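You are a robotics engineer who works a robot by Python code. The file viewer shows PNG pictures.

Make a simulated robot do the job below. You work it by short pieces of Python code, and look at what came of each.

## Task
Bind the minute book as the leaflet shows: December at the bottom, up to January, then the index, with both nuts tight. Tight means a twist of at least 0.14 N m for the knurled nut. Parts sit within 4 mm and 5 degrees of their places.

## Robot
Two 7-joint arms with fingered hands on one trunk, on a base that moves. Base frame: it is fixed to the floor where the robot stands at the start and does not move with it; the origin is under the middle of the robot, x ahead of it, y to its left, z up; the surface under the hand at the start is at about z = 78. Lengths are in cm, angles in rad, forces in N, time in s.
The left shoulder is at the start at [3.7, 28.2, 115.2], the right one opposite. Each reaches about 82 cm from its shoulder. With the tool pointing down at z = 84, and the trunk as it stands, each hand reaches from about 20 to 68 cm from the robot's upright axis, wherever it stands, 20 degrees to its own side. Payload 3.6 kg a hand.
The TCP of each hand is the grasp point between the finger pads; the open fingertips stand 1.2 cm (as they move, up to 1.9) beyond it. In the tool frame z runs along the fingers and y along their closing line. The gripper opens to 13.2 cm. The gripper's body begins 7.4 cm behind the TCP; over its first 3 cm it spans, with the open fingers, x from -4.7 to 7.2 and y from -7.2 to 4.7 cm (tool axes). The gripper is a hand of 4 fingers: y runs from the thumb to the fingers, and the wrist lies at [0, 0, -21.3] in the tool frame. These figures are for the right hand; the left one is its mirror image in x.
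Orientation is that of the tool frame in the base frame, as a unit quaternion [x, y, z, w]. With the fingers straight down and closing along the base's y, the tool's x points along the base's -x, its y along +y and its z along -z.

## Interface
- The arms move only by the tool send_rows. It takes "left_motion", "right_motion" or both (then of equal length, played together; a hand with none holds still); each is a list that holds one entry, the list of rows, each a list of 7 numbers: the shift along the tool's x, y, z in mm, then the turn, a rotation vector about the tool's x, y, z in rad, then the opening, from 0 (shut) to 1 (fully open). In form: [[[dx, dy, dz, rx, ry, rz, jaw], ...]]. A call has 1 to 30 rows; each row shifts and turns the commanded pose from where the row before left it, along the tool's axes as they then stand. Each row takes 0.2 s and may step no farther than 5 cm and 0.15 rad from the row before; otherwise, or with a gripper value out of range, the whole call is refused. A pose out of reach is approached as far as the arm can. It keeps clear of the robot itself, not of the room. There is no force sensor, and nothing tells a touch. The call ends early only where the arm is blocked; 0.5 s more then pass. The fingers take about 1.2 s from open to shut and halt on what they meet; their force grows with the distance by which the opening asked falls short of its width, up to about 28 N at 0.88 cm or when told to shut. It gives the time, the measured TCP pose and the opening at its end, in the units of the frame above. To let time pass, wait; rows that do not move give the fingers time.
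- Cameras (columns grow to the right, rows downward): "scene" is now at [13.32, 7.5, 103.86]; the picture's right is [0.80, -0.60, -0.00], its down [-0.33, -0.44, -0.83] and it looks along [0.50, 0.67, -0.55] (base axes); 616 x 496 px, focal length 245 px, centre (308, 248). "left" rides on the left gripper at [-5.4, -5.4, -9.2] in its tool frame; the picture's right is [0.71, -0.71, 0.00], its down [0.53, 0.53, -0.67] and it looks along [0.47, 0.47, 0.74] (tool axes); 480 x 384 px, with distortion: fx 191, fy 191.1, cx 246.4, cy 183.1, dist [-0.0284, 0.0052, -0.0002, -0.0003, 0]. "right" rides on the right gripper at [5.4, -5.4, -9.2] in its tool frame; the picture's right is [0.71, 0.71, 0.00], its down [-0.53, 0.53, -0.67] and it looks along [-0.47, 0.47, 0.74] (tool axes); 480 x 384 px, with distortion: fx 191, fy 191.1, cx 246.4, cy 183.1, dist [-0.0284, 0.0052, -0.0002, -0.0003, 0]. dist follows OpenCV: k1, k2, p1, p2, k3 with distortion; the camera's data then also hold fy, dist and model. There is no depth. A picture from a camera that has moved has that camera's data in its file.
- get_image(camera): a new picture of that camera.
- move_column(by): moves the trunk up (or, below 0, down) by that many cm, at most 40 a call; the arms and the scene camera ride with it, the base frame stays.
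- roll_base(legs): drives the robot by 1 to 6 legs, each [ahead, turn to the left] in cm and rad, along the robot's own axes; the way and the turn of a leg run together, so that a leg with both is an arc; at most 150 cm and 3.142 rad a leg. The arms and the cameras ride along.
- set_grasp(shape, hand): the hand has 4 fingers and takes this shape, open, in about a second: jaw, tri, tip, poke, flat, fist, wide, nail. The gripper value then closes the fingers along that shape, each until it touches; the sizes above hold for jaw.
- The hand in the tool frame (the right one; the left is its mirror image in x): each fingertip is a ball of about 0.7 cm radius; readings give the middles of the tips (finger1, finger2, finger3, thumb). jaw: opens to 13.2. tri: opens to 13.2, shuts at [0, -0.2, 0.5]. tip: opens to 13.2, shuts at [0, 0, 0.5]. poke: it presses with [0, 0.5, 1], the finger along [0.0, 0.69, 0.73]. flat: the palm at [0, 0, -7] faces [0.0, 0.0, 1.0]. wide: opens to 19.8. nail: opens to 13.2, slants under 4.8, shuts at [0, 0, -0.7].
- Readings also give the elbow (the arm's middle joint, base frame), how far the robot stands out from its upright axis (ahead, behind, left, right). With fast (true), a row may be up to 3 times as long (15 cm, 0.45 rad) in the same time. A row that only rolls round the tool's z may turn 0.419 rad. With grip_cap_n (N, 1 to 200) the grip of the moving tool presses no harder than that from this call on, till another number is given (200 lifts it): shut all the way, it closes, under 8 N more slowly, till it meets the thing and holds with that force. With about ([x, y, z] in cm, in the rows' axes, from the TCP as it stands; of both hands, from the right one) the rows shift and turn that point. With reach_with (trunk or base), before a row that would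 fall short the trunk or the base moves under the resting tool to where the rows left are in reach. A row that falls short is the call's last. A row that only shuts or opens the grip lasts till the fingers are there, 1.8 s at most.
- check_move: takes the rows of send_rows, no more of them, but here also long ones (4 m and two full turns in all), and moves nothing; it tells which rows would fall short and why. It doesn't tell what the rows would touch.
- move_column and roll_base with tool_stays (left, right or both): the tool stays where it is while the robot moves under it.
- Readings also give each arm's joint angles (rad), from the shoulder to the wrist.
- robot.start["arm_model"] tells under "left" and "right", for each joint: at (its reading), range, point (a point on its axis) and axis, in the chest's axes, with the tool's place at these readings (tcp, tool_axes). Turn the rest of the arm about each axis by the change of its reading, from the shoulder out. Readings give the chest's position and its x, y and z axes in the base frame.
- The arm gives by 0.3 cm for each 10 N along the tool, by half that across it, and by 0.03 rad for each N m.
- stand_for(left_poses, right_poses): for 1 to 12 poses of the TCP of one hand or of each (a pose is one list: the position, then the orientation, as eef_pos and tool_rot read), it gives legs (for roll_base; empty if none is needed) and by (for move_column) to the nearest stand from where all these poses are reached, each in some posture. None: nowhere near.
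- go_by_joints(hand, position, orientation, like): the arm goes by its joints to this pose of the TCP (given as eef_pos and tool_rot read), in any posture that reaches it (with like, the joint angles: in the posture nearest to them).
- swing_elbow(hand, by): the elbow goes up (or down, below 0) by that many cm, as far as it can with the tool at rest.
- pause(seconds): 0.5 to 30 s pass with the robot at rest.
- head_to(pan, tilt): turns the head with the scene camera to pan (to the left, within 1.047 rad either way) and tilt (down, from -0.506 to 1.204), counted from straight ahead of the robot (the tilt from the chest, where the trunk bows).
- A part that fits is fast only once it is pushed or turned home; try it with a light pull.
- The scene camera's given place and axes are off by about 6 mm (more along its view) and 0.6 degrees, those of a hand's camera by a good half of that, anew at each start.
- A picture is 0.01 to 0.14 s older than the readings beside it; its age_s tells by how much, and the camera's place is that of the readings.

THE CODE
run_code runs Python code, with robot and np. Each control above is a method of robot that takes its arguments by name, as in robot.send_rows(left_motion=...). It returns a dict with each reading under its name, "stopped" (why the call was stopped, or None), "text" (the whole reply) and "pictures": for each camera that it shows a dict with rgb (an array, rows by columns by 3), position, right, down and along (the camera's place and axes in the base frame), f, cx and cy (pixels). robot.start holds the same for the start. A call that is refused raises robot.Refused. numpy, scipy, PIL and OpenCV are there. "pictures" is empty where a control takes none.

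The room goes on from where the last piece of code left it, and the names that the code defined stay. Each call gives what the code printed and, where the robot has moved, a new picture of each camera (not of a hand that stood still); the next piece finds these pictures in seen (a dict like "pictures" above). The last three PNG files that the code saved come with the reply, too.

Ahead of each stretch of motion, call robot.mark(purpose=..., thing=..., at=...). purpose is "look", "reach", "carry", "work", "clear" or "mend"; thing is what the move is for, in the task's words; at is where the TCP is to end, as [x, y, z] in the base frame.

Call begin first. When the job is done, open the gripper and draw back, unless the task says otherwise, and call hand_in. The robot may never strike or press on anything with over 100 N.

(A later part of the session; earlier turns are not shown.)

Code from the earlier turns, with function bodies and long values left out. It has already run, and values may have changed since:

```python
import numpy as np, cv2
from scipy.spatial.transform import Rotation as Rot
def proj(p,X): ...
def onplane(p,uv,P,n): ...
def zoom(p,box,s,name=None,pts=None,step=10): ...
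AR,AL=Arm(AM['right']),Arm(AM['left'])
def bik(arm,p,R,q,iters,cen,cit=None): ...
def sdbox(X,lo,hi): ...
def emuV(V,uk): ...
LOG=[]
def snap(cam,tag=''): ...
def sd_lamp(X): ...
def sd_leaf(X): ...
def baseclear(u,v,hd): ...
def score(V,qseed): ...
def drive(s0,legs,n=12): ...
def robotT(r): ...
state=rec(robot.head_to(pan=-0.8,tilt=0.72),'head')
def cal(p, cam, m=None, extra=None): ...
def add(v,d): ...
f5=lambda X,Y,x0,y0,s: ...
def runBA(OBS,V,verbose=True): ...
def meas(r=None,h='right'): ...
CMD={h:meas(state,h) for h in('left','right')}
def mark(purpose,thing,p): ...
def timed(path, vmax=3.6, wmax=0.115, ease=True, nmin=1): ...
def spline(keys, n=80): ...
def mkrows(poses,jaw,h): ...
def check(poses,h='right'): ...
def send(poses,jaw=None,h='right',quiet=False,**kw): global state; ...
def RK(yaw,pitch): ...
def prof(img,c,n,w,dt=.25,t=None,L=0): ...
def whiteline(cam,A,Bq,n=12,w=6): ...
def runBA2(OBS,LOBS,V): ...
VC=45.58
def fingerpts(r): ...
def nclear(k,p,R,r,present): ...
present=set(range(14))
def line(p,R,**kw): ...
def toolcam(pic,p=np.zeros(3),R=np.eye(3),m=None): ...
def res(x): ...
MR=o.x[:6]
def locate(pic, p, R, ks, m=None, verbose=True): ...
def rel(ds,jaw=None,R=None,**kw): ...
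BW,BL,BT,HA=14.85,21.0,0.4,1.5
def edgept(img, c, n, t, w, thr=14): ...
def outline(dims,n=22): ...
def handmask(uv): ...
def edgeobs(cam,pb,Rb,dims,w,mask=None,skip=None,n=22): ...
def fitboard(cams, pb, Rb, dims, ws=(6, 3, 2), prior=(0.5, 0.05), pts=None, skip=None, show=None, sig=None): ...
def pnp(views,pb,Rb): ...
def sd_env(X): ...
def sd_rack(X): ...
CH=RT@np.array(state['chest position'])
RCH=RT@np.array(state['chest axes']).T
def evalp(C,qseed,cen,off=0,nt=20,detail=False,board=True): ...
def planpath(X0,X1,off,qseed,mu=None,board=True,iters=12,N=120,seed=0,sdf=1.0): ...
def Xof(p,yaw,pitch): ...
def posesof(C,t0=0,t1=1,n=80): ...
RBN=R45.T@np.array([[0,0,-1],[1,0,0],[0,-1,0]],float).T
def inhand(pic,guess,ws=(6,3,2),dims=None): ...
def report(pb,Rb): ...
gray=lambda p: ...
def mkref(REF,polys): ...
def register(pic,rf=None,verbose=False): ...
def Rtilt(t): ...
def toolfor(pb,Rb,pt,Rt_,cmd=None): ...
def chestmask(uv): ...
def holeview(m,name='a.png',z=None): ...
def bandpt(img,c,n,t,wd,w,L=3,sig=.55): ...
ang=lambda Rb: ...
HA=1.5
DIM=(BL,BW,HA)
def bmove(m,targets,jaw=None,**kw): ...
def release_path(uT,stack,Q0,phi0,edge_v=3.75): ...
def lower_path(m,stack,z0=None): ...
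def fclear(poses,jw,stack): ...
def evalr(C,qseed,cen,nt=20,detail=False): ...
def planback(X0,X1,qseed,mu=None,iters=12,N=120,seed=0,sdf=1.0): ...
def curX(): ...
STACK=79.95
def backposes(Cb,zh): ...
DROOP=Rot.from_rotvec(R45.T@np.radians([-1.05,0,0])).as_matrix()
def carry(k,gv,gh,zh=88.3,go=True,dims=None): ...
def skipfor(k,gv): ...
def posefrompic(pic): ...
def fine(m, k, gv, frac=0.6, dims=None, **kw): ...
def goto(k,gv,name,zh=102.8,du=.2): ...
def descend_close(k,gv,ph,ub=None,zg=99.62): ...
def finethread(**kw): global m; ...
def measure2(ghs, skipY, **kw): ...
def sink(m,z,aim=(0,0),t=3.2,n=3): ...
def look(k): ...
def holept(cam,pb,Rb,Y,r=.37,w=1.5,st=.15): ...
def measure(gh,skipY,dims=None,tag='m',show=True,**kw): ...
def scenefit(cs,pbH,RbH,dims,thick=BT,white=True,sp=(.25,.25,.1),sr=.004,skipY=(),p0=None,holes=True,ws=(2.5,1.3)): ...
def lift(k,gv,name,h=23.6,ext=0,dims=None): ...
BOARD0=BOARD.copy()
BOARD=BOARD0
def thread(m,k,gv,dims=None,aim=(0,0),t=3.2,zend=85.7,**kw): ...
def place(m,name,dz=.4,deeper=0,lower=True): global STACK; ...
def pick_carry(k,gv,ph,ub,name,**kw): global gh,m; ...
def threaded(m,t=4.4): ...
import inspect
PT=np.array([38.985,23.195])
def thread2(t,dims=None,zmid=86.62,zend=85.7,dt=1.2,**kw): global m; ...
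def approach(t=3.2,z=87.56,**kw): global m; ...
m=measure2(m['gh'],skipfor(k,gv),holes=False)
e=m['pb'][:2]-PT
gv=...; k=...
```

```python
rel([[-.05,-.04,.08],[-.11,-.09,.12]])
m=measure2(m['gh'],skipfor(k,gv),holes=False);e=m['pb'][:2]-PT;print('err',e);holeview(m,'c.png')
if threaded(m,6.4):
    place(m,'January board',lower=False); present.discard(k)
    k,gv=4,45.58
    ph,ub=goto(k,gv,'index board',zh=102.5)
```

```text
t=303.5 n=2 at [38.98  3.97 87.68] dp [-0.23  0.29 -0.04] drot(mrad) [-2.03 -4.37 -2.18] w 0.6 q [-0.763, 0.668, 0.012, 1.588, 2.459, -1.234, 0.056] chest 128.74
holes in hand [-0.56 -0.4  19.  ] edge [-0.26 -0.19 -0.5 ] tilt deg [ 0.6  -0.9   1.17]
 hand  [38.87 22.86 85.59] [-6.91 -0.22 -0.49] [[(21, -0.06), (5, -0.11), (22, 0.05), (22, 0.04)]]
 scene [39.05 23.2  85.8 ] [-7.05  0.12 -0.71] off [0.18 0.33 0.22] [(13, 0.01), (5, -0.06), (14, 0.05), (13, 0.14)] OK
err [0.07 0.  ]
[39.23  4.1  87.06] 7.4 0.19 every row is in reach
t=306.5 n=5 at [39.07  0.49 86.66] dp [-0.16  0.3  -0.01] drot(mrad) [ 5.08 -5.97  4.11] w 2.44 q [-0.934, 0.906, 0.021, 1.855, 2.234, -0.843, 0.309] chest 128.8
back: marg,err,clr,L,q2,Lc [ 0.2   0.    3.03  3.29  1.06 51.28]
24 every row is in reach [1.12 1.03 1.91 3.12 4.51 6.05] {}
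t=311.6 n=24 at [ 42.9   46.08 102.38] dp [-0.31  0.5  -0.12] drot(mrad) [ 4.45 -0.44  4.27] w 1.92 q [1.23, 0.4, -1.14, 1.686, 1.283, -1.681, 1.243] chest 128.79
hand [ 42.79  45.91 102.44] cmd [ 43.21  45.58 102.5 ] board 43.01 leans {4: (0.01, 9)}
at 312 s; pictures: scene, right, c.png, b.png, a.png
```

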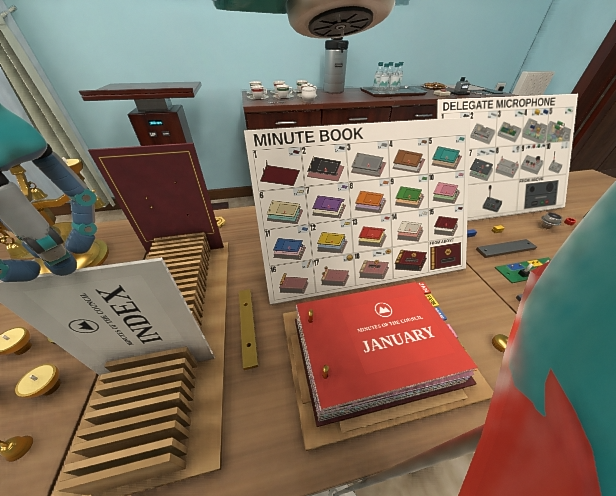

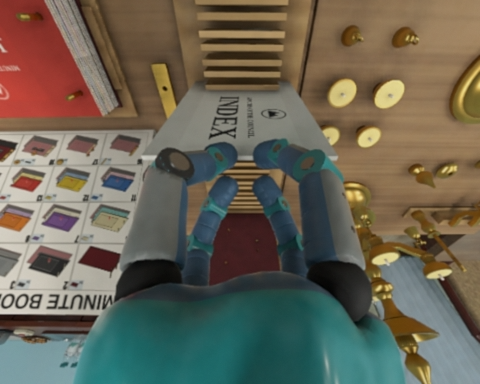

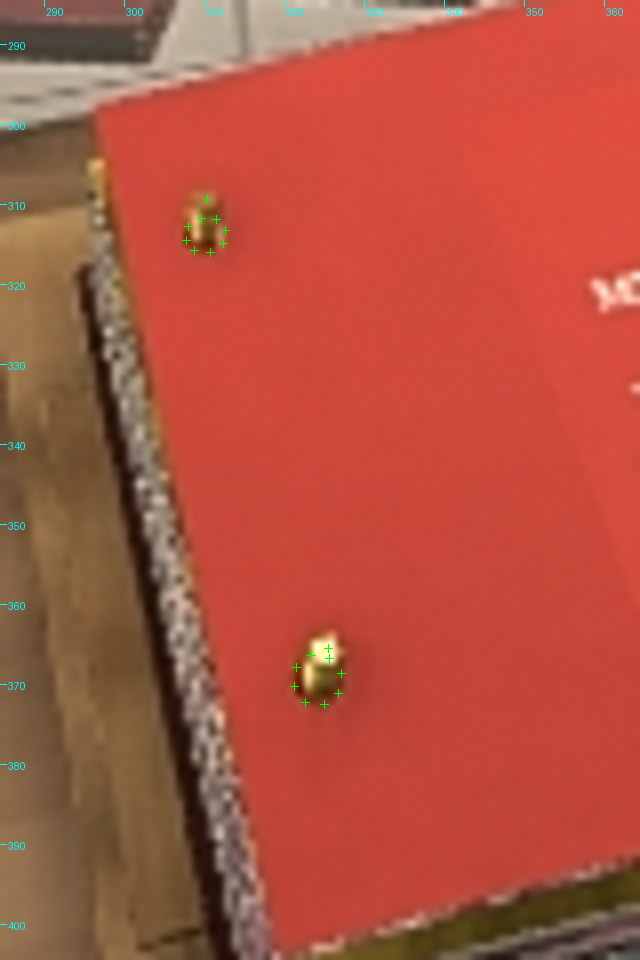

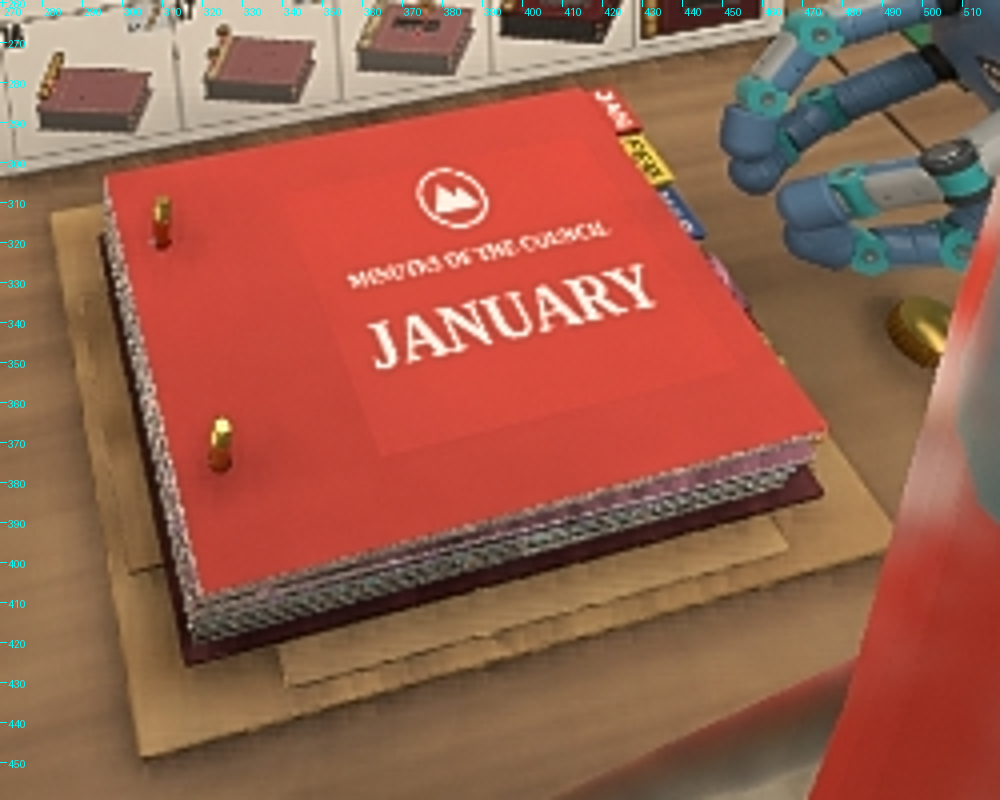

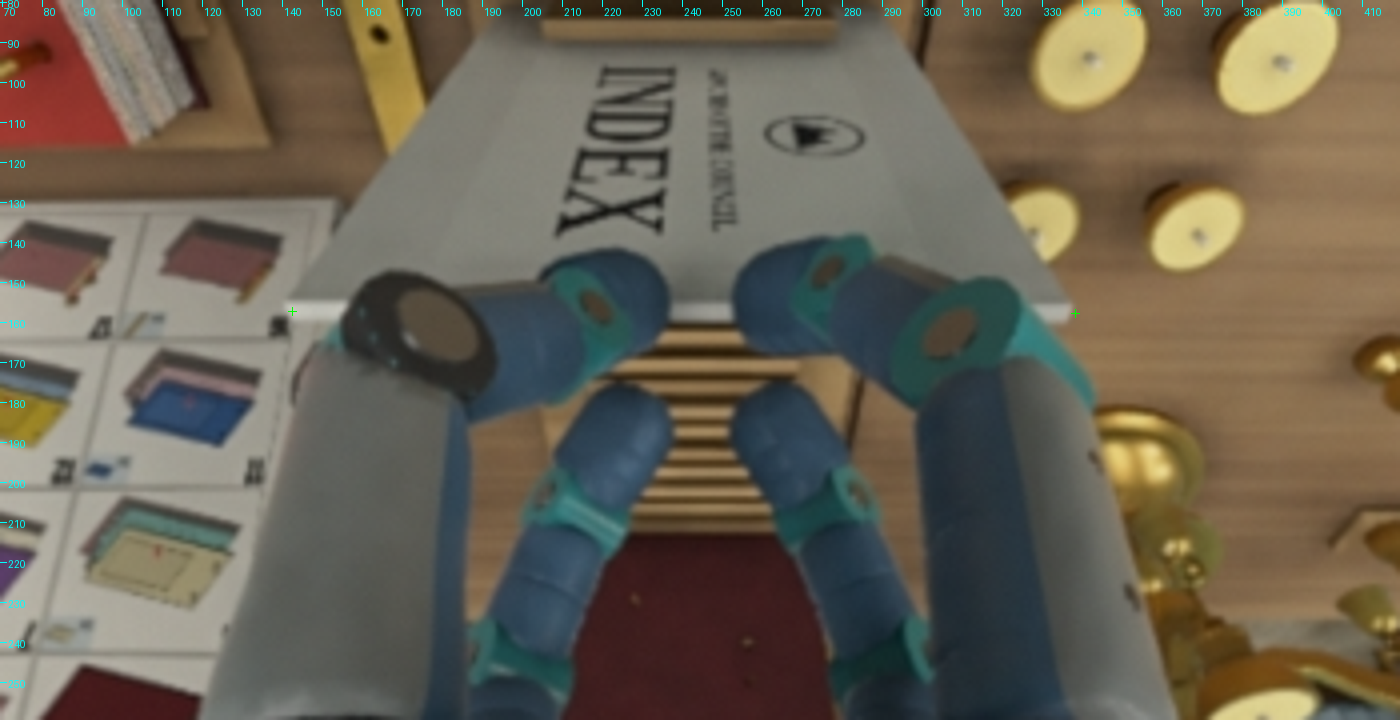

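```python
print(STACK)
pick_carry(k,gv,ph,ub,'index board')
```

```text
84.35000000000007
t=314.9 n=6 at [42.99 45.73 99.69] dp [-0.35  0.34  0.04] drot(mrad) [ 3.38 -2.13  4.27] w 0.6 q [1.189, 0.393, -1.175, 1.67, 1.234, -1.641, 1.227] chest 128.79
[[0.68, -0.01, 0.54], [0.05, 0.92, 0.53], [-0.76, 0.0, 0.44], [-0.02, -0.68, 0.37]]
t=317.9 n=9 at [ 43.07  45.73 123.49] dp [-0.27  0.34 -0.16] drot(mrad) [ 4.45 -0.44  4.27] w 0.6 q [1.731, 0.552, -1.093, 1.62, 1.803, -1.772, 1.258] chest 128.6
holes in hand [-0.73 -0.8  18.88] edge [-0.19 -0.18 -0.6 ] tilt deg [ 1.8  -1.61  1.41]
[[(22, -0.11), (5, -0.0), (17, 0.03), (22, -0.01)]] [[0.68, -0.01, 0.54], [0.05, 0.92, 0.53], [-0.76, 0.0, 0.44], [-0.02, -0.68, 0.37]]
marg,err,clr,L,q2,Lc [ 0.24  0.    2.84  5.02  1.12 82.81]
26 every row is in reach min clear 2.8
t=323.6 n=26 at [39.2   4.07 89.1 ] dp [-0.03  0.24 -0.1 ] drot(mrad) [0.87 1.11 4.61] w 0.6 q [-0.756, 0.641, 0.047, 1.58, 2.475, -1.304, 0.072] chest 128.75
holes in hand [-0.54 -0.39 18.9 ] edge [-0.18 -0.18 -0.6 ] tilt deg [ 0.61 -1.07  1.5 ]
 hand  [39.1  22.96 88.26] [-3.09  0.12 -0.26] [[(22, -0.08), (5, -0.08), (22, 0.05), (22, 0.03)]]
 scene [39.09 23.31 88.5 ] [-3.09  0.19 -0.23] off [-0.    0.35  0.23] [(14, -0.01), (8, -0.01), (14, -0.01), (14, 0.05), [0.45, -0.04], [0.01, 0.09]] OK
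at 324 s; pictures: scene, right, a.png, b.png
```

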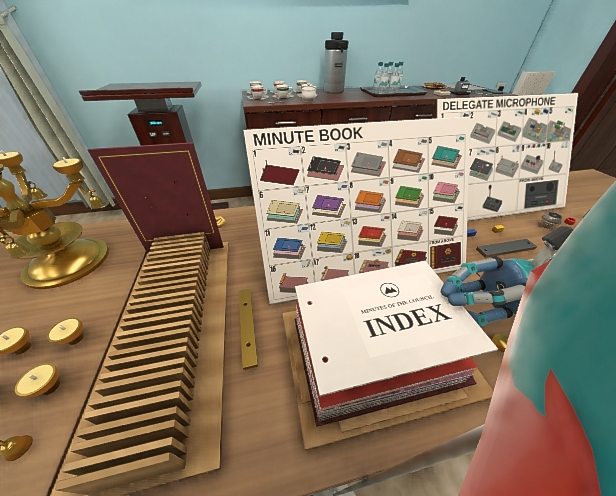

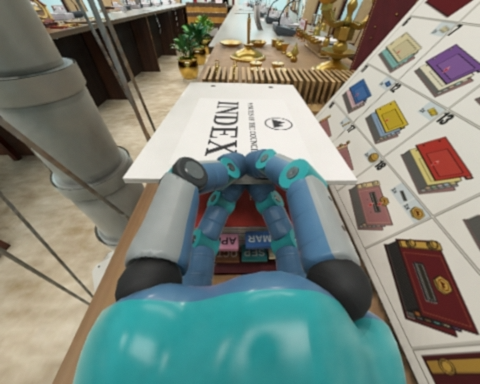

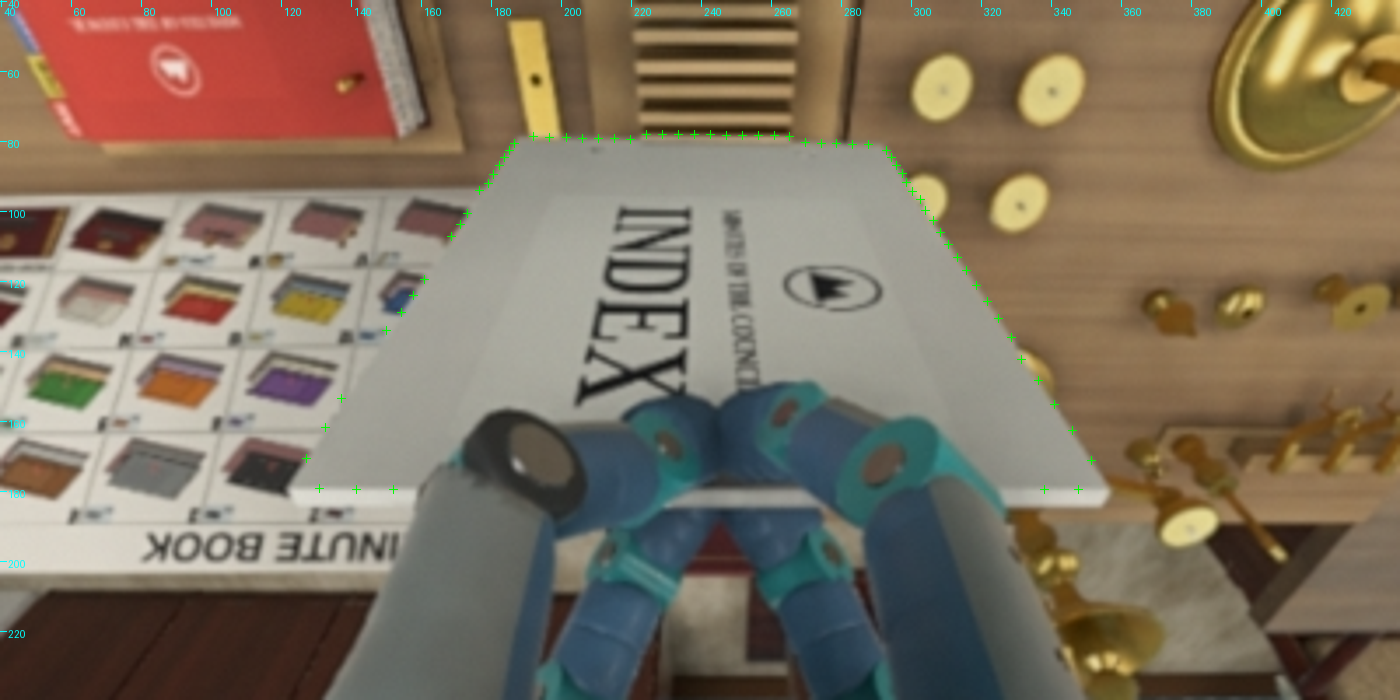

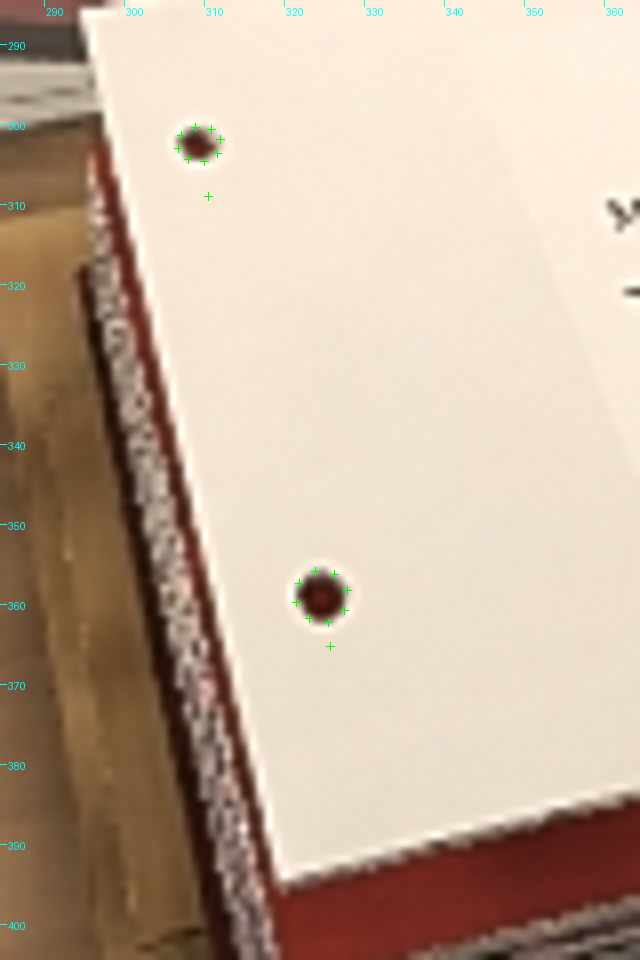

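```python
def approach2(t,z=87.62,**kw):
    global m
    assert abs(m['pb'][2]-m['pbH'][2]-.2)<.25 and np.abs(m['pb'][:2]-m['pbH'][:2]-[0,.35]).max()<.3
    res_=(meas()[0]+posefrompic(m['pic'])[0])/2-CMD['right'][0]-np.array([-.1,.2,-.03])
    a=PT+res_[:2]*.4;z0=m['pb'][2];z=z+res_[2]*.5
    send([toolfor(m['pb'],m['Rb'],np.r_[a,zz],Rtilt(tt)) for zz,tt in((z0-.1,(t-ang(m['Rb'])[0])/2),(z0-.2,t),((z0-.2+z)/2,t),(z,t))])
    kw.setdefault('holes',False)
    m=measure(m['gh'],skipfor(k,gv),**kw);e=m['pb'][:2]-PT;print(' err',e,ang(m['Rb'])[2].round(2),'z',m['pb'][2].round(2));holeview(m,'b.png');return e
e=approach2(5.8,z=87.66,holes=True)
```

```text
t=324.9 n=4 at [39.04  4.12 89.12] dp [-0.2   0.33 -0.15] drot(mrad) [ 0.19 -3.58  0.06] w 0.6 q [-0.785, 0.654, 0.054, 1.634, 2.445, -1.25, 0.091] chest 128.74
holes in hand [-0.51 -0.37 18.92] edge [-0.17 -0.18 -0.58] tilt deg [ 0.56 -1.    1.51]
 hand  [38.98 22.96 87.36] [-5.88 -0.33 -0.38] [[(22, -0.06), (5, -0.08), (22, 0.06), (22, 0.03)]]
 scene [39.05 23.28 87.61] [-6.08 -0.26 -0.33] off [0.08 0.31 0.25] [(14, 0.04), (8, -0.06), (14, 0.0), (14, 0.1), [0.39, -0.14], [0.12, 0.02]] OK
 err [0.07 0.08] -0.33 z 87.61
at 325 s; pictures: scene, right, b.png
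```

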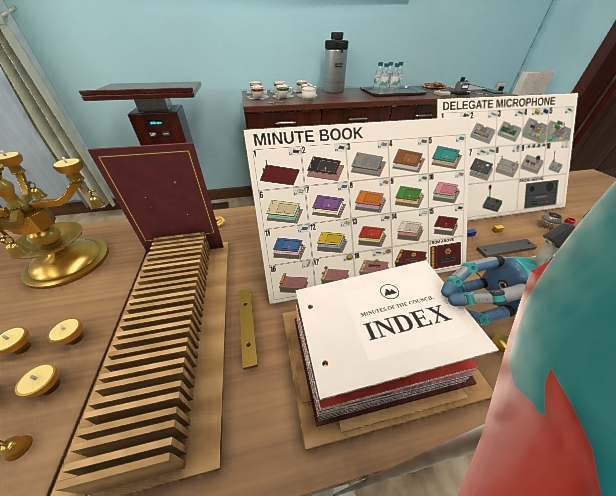

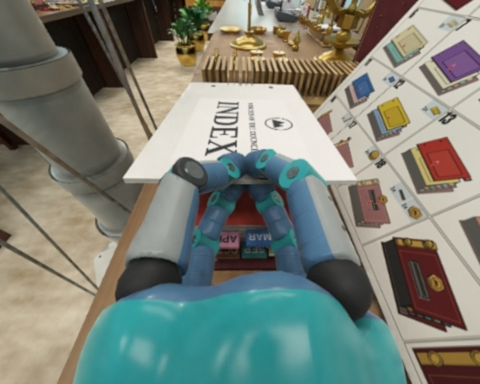

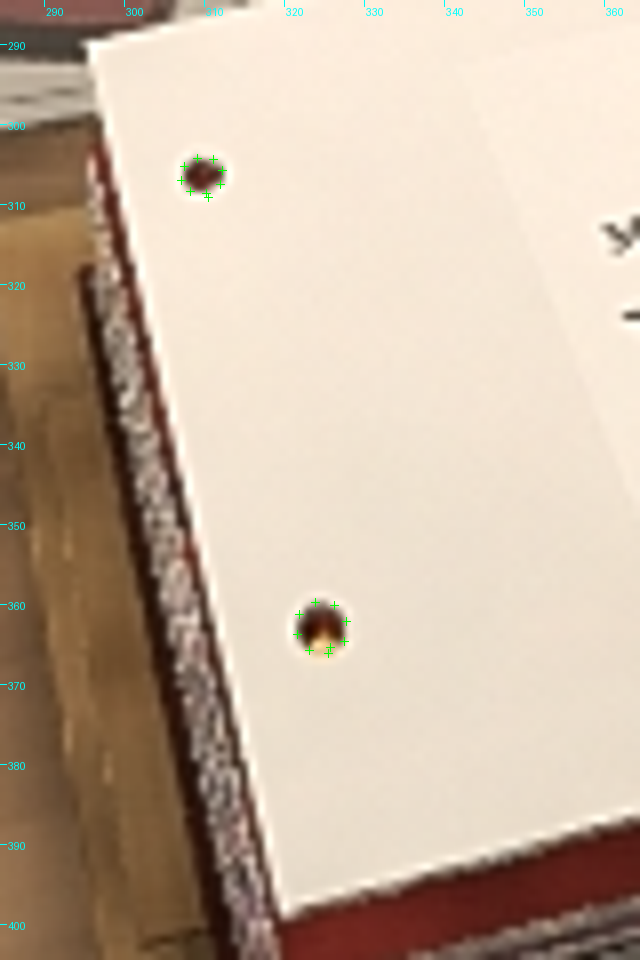

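```python
def straight(zs,g=.75,aim=None):
    e=m['pb'][:2]-(PT if aim is None else aim);rel([np.r_[-g*e,z-m['pb'][2]] for z in zs])
straight((87.47,87.25,86.9,86.62))
m=measure2(m['gh'],skipfor(k,gv),holes=False);e=m['pb'][:2]-PT;print('err',e);holeview(m,'c.png')
if m['pb'][2]<86.9:
    straight((min(m['pb'][2]-.05,86.52),86.25,85.87),g=.9)
    m=measure2(m['gh'],skipfor(k,gv),holes=False);e=m['pb'][:2]-PT;print('err',e);holeview(m,'c.png')
```

```text
t=326.2 n=4 at [38.96  3.98 88.31] dp [-0.23  0.25  0.03] drot(mrad) [-1.25 -1.39  0.56] w 0.6 q [-0.768, 0.642, 0.044, 1.597, 2.438, -1.264, 0.073] chest 128.74
holes in hand [-0.52 -0.36 18.91] edge [-0.17 -0.18 -0.58] tilt deg [ 0.52 -1.06  1.54]
 hand  [38.87 22.82 86.51] [-6.01 -0.17 -0.29] [[(22, -0.09), (5, -0.07), (22, 0.05), (22, 0.05)]]
 scene [38.91 23.24 86.72] [-6.01 -0.2  -0.21] off [0.03 0.43 0.21] [(14, 0.04), (8, -0.04), (14, 0.01), (13, 0.04)] OK
err [-0.08  0.05]
t=327.3 n=3 at [39.12  4.08 87.51] dp [-0.14  0.39  0.08] drot(mrad) [ 0.19 -3.58  0.06] w 0.59 q [-0.745, 0.634, 0.035, 1.559, 2.433, -1.276, 0.059] chest 128.74
holes in hand [-0.52 -0.34 18.92] edge [-0.17 -0.18 -0.58] tilt deg [ 0.45 -1.04  1.54]
 hand  [39.05 22.92 85.72] [-5.99 -0.3  -0.34] [[(22, -0.05), (5, -0.01), (22, 0.06), (22, 0.04)]]
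 scene [39.06 23.23 85.84] [-6.09 -0.21 -0.25] off [0.01 0.31 0.12] [(14, 0.09), (8, -0.01), (14, 0.12), (14, 0.1)] OK
err [0.08 0.04]
at 327 s; pictures: scene, right, c.png
```

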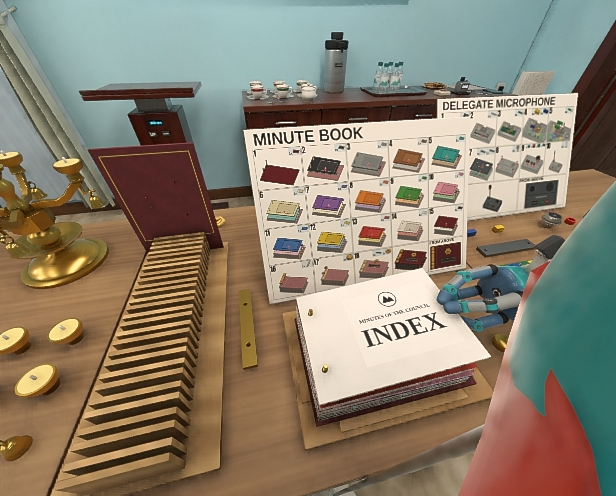

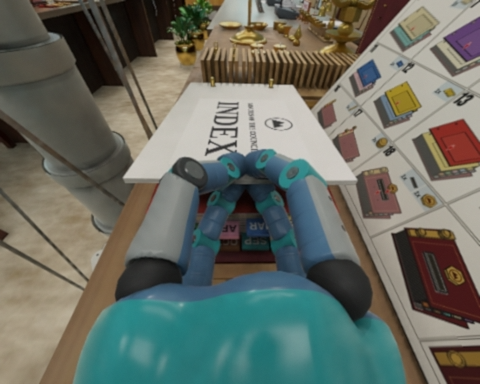

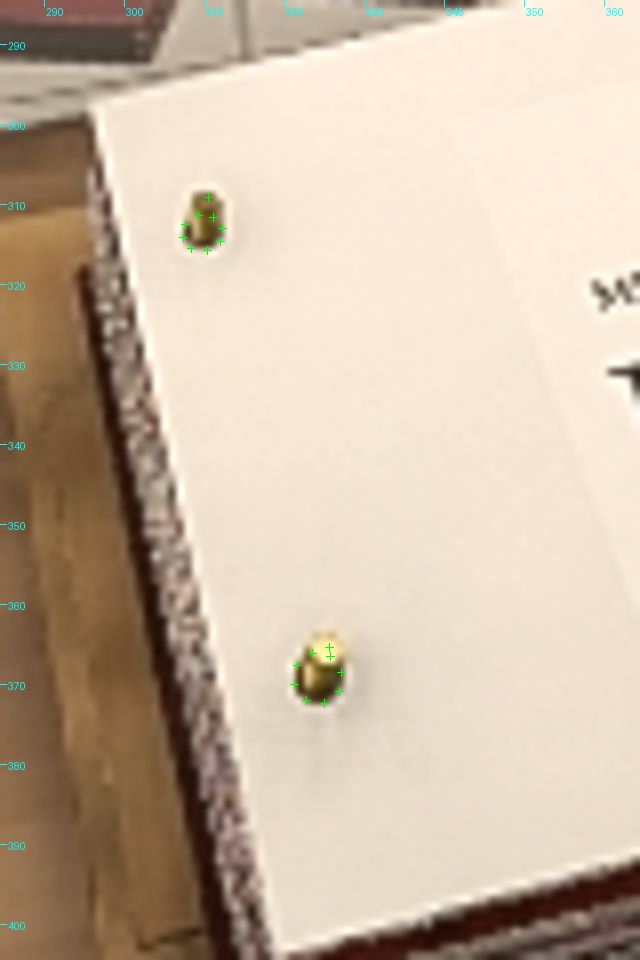

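```python
cs=m['cs']
zoom(cs,(80,135,235,260),7,'a.png',step=10,pts=proj(cs,[[69.11-.2,v,z] for v in(37.7,53.45) for z in(102.45,84)]))
hov=[(t,r) for t,r in LOG if t=='hov'];print(len(hov))
```

```text
13
at 327 s; pictures: a.png
```

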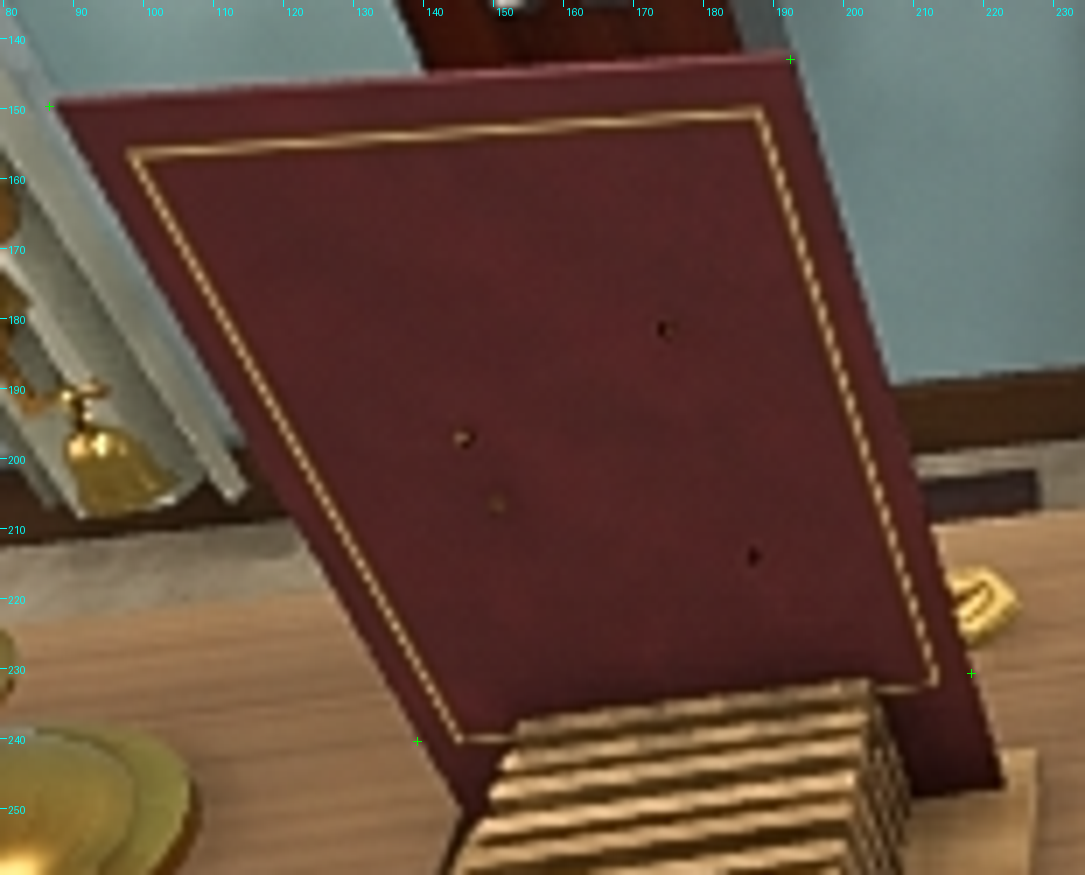

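```python
uv=np.array([[87.3,149.1],[193,143.2],[222.7,247],[98.3,156.8],[187.8,150.6],[213.2,232.3],[145,240],[145.7,197],[150.5,206.3],[174.5,181.3],[187.3,213.8]])
for u0 in(68.9,69.2):print(onplane(cs,uv,[u0,0,0],[1,0,0]))
pics=[cal(r['pictures']['right'],'right') for t,r in hov]
for c in pics:print(c['position'])
c=pics[9];zoom(c,(170,150,320,240),8,'a.png',pts=proj(c,[[u,v,102.45] for u in(68.9,69.3) for v in(42,44,46)]))
c=pics[11];zoom(c,(190,180,310,290),8,'b.png',pts=proj(c,onplane(cs,uv,[68.9,0,0],[1,0,0])))
```

```text
[[ 68.9   53.3  102.54]
 [ 68.9   37.62 102.42]
 [ 68.9   37.78  79.33]
 [ 68.9   52.4  101.25]
 [ 68.9   38.79 101.27]
 [ 68.9   38.82  83.76]
 [ 68.9   52.38  83.93]
 [ 68.9   48.45  93.51]
 [ 68.9   48.4   91.52]
 [ 68.9   42.64  96.04]
 [ 68.9   42.55  89.03]]
[[ 69.2   53.47 102.44]
 [ 69.2   37.68 102.32]
 [ 69.2   37.84  79.08]
 [ 69.2   52.56 101.15]
 [ 69.2   38.86 101.17]
 [ 69.2   38.89  83.54]
 [ 69.2   52.54  83.71]
 [ 69.2   48.58  93.36]
 [ 69.2   48.53  91.36]
 [ 69.2   42.73  95.91]
 [ 69.2   42.64  88.85]]
[ 26.    49.41 112.13]
[ 37.9   44.79 112.59]
[ 52.56  39.91 112.25]
[ 32.37  44.61 112.09]
[ 43.69  45.92 112.08]
[ 43.69  45.92 112.08]
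[ 57.82  39.92 113.  ]
[ 23.54  46.2  112.13]
[ 49.5   47.76 112.4 ]
[ 55.44  44.36 112.52]
[ 29.04  46.11 112.22]
[ 40.65  46.04 112.25]
[ 34.73  45.97 112.1 ]
at 327 s; pictures: a.png, b.png
```

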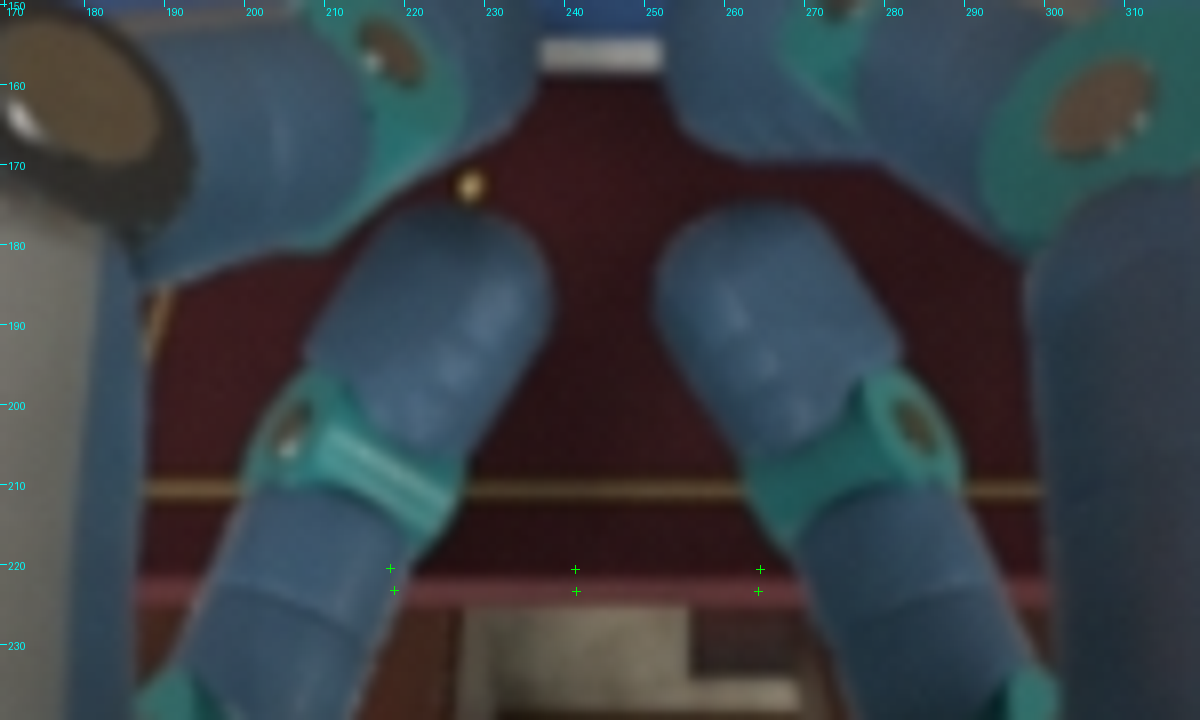

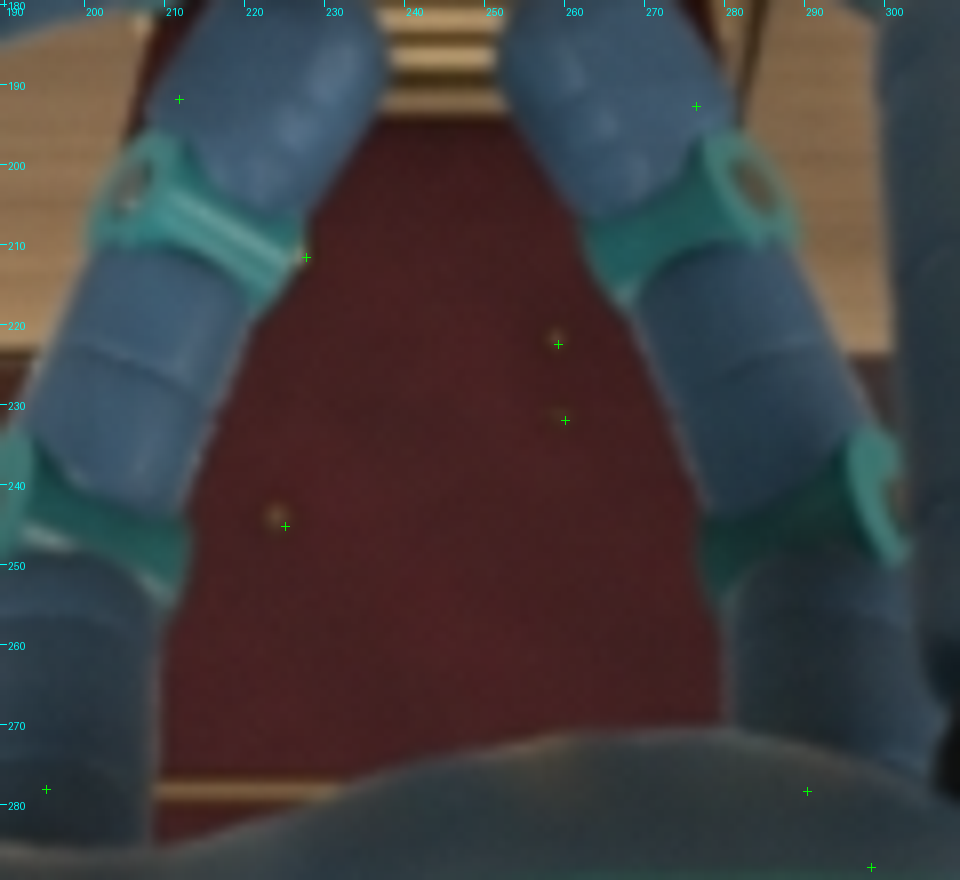

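```python
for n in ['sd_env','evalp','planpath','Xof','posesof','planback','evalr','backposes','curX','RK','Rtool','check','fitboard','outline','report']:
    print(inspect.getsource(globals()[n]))
print(BOARD,BOARD0,DIM,BL,HA,BT,RBN,DROOP,VC)
q0=np.array(state['right_joint angles'])
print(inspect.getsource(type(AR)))
```

```text
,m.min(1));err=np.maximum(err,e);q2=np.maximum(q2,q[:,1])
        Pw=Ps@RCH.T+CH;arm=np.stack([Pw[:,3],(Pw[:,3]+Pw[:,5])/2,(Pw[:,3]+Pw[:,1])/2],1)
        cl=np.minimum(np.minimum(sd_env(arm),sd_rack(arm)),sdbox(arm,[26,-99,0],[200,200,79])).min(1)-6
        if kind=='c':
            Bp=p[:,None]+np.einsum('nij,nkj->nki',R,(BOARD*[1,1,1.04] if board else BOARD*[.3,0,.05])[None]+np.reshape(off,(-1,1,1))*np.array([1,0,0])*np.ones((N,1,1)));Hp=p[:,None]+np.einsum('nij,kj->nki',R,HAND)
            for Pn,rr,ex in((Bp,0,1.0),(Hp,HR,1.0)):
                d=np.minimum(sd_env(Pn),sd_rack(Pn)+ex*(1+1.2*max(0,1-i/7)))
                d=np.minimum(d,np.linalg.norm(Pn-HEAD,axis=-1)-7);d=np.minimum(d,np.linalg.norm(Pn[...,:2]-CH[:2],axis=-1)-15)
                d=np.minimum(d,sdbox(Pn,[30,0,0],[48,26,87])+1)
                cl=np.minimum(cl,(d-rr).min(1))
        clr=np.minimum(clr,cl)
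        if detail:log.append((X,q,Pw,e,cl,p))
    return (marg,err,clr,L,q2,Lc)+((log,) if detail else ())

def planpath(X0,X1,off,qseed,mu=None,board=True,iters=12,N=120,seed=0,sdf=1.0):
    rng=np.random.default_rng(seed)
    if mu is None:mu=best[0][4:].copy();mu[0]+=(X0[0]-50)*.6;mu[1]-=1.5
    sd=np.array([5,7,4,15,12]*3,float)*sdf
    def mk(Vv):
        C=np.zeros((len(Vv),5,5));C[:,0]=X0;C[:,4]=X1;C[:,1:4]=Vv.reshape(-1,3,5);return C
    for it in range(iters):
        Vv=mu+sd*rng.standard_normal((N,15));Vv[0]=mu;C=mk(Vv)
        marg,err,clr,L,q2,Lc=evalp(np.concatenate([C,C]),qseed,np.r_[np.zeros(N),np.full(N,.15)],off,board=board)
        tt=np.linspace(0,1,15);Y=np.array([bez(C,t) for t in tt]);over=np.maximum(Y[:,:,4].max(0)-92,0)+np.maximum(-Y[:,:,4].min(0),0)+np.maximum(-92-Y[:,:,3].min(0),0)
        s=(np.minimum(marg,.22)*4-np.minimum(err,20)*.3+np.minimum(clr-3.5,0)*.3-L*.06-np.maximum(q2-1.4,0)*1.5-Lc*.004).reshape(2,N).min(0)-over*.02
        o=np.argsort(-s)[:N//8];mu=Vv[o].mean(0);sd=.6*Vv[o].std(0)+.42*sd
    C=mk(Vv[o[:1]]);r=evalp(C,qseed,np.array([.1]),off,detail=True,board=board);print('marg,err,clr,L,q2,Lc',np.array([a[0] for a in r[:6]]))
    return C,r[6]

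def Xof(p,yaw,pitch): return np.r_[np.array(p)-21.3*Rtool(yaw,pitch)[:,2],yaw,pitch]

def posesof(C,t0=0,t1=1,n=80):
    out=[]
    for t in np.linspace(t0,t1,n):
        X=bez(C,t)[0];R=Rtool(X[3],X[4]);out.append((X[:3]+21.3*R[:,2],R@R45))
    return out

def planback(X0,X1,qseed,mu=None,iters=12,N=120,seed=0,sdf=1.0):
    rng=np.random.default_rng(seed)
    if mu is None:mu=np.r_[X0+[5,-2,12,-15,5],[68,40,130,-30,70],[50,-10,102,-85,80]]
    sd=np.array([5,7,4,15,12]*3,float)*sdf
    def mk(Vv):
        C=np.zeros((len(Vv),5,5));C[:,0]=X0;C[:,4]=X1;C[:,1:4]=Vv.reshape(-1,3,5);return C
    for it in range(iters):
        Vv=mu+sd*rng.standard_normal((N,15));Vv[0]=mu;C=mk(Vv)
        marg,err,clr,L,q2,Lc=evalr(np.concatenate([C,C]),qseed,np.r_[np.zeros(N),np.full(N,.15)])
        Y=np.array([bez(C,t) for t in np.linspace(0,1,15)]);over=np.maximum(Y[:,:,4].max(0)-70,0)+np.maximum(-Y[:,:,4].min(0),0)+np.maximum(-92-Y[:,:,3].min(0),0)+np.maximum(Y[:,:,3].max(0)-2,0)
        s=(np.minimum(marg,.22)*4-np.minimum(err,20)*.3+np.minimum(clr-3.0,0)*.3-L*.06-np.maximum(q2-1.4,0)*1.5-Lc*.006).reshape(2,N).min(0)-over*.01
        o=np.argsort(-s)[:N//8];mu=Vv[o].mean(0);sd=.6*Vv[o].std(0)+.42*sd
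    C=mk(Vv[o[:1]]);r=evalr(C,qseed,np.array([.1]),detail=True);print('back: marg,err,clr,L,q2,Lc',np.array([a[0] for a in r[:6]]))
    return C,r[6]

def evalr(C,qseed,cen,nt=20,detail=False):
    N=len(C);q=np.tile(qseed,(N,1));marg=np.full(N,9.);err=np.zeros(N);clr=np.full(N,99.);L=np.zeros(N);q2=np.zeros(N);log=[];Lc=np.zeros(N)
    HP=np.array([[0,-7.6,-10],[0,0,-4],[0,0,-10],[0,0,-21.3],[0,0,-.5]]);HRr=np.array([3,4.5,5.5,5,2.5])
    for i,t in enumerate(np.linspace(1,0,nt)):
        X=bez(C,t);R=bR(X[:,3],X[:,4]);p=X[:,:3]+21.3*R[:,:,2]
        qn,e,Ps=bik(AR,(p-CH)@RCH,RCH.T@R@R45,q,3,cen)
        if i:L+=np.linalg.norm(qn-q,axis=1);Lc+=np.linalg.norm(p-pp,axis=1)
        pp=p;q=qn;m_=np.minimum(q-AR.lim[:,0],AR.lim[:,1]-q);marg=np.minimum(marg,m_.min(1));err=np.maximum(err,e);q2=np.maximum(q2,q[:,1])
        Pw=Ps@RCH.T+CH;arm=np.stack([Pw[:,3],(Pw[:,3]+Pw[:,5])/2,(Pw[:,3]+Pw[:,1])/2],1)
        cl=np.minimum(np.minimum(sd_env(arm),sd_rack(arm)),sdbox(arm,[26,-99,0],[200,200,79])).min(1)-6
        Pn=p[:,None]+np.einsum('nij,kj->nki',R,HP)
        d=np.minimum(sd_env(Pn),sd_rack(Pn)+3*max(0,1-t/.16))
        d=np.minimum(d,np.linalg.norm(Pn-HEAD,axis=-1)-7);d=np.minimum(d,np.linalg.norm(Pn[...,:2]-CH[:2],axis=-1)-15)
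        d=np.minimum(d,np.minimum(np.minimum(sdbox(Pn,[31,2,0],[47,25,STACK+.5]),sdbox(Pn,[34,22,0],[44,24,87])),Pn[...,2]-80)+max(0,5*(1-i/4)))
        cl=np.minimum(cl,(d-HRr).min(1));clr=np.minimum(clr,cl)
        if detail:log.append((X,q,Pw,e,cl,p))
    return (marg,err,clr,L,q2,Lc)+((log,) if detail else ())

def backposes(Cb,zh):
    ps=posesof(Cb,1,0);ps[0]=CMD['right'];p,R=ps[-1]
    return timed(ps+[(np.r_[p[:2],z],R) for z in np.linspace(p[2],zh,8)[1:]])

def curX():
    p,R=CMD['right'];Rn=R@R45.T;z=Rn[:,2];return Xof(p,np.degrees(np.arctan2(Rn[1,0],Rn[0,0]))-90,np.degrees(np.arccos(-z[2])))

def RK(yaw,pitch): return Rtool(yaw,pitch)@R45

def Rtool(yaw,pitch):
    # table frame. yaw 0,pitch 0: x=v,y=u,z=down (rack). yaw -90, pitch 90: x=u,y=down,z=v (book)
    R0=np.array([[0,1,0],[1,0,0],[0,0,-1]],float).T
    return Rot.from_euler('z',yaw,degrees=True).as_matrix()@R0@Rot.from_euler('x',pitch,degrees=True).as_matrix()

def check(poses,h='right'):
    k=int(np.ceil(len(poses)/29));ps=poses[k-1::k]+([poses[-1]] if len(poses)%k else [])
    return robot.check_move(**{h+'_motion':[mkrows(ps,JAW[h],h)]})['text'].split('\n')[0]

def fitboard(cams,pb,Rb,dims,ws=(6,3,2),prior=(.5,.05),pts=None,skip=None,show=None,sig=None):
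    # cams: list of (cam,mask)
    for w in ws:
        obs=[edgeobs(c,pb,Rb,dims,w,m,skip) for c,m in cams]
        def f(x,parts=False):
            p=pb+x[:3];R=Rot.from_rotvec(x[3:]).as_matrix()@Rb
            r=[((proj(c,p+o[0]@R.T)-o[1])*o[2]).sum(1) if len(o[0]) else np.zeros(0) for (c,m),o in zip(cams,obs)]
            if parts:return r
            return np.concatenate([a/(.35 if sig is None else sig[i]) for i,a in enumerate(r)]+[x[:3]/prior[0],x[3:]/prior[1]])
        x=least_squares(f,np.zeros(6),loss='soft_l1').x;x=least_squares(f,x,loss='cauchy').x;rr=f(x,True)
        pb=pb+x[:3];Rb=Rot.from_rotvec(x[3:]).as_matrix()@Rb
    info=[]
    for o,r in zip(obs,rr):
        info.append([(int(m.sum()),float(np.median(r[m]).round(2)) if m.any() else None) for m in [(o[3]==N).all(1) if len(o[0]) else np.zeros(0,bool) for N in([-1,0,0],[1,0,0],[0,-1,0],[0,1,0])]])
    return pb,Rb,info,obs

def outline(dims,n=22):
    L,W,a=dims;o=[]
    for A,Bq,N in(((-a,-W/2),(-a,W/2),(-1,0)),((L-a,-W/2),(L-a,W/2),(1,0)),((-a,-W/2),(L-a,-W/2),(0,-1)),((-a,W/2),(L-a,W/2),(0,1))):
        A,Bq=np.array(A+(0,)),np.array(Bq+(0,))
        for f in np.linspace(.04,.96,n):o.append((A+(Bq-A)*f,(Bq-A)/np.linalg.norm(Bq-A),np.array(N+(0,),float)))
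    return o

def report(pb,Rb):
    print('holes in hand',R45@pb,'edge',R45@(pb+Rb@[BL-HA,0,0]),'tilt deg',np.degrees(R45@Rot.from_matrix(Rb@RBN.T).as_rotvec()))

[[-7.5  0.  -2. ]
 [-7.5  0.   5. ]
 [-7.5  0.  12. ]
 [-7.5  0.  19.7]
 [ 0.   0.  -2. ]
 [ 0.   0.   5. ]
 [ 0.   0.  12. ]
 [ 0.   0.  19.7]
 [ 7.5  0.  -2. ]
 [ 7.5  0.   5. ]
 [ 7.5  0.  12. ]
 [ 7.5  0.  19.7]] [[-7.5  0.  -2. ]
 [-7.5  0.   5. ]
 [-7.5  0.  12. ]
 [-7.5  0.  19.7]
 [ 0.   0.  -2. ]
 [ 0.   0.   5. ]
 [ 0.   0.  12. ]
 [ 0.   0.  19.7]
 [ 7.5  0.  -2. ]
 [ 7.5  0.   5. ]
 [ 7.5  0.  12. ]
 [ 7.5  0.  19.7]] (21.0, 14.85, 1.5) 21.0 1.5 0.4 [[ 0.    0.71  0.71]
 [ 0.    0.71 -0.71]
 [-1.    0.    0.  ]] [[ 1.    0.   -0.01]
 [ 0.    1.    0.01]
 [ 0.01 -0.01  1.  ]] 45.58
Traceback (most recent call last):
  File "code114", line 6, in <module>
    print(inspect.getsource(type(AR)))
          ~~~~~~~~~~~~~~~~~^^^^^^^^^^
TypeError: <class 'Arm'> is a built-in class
at 327 s; pictures: none, as the robot has not moved
```

```python
s=inspect.getsource(evalp); print(s[:900])
for th in(0,6,10):
  for p in([69.3,45.5,104.8],[69.3,45.5,101.9],[69.3,45.5,109]):
    R=Rot.from_euler('x',th,degrees=True).as_matrix()@RK(0,0)
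    q=np.array([[1.244,0.489,-0.99,1.101,1.25,-1.639,0.567]])
    qn,e,Ps=bik(AR,((np.array(p)-CH)@RCH)[None],(RCH.T@R)[None],q,30,np.array([.1]))
    print(th,p,qn[0],e)
print(AR.lim.T)
```

```text
        cl=np.minimum(np.minimum(sd_env(arm),sd_rack(arm)),
0 [69.3, 45.5, 104.8] [ 1.41  0.38 -1.05  0.64  1.33 -1.58  0.29] [0.]
0 [69.3, 45.5, 101.9] [ 1.37  0.35 -1.05  0.59  1.3  -1.54  0.27] [0.]
0 [69.3, 45.5, 109] [ 1.47  0.41 -1.05  0.66  1.36 -1.65  0.3 ] [0.]
6 [69.3, 45.5, 104.8] [ 1.34  0.47 -1.    0.82  1.34 -1.53  0.35] [0.]
6 [69.3, 45.5, 101.9] [ 1.3   0.45 -1.    0.79  1.31 -1.48  0.33] [0.]
6 [69.3, 45.5, 109] [ 1.41  0.5  -1.    0.84  1.38 -1.59  0.37] [0.]
10 [69.3, 45.5, 104.8] [ 1.3   0.52 -0.97  0.91  1.34 -1.48  0.37] [0.]
10 [69.3, 45.5, 101.9] [ 1.26  0.5  -0.97  0.89  1.31 -1.44  0.36] [0.]
10 [69.3, 45.5, 109] [ 1.36  0.55 -0.96  0.93  1.38 -1.54  0.39] [0.]
[[-1.15 -0.4  -2.57  0.03 -2.86 -2.01 -3.  ]
 [ 2.97  2.57  2.57  2.51  2.86  2.01  3.  ]]
at 327 s; pictures: none, as the robot has not moved
```

```python
place(m,'index board',lower=False); present.discard(4)
def sd_rack(X): return np.minimum(sdbox(X,[30,37,0],[71,54.5,85]),sdbox(X,[68.5,37,0],[70,54,102.5]))
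k,gv=13,45.55;zh=104.9
Cb,lg=planback(Xof([69.45,gv,zh+2.7],0,0),curX(),np.array(state['right_joint angles']),iters=16)
bp=backposes(Cb,zh);ck=check(bp);fc=fclear(bp[:6],[.17]*6,STACK);print(len(bp),ck,fc,min(a[4][0] for a in lg))
assert ck.startswith('every') and fc.min()>0.1 and min(a[4][0] for a in lg)>2
mark('reach','front cover',[69.2,gv,102]);send(bp,jaw=[2.3/13.2]*len(bp))
pic=snap('right','hov');p,R=meas();p2,R2=posefrompic(pic)
ph=(p+p2+CMD['right'][0]+np.array([-.1,.12,.03]))/3+[-.13,0,-.03];Rh=Rot.from_matrix([R,R2,CMD['right'][1]]).mean().as_matrix();c=toolcam(pic,ph,Rh,MR)
zoom(pic,(70,80,420,260),4,'a.png',pts=proj(c,[[u,v,102.45] for u in(68.95,69.45) for v in(37.7,45.5,53.4)]));print(ph)
```

```text
[39.29  4.12 86.78] 6.4 0.18 every row is in reach
t=330.2 n=5 at [38.95  0.26 87.01] dp [-0.34  0.05 -0.06] drot(mrad) [ 0.73 -8.77  3.31] w 2.24 q [-0.942, 0.881, 0.051, 1.868, 2.199, -0.86, 0.34] chest 128.78
back: marg,err,clr,L,q2,Lc [ 0.2   0.    3.11  3.94  1.2  59.43]
23 every row is in reach [1.42 1.18 2.05 3.14 4.32 5.57] 3.113131561756438
t=336.0 n=23 at [ 69.18  45.91 105.03] dp [-0.27  0.36  0.13] drot(mrad) [0.   0.   4.27] w 2.2 q [1.41, 0.349, -1.018, 0.592, 1.293, -1.585, 0.267] chest 128.7
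[ 69.1   45.88 104.96]
at 336 s; pictures: scene, right, b.png, a.png
```

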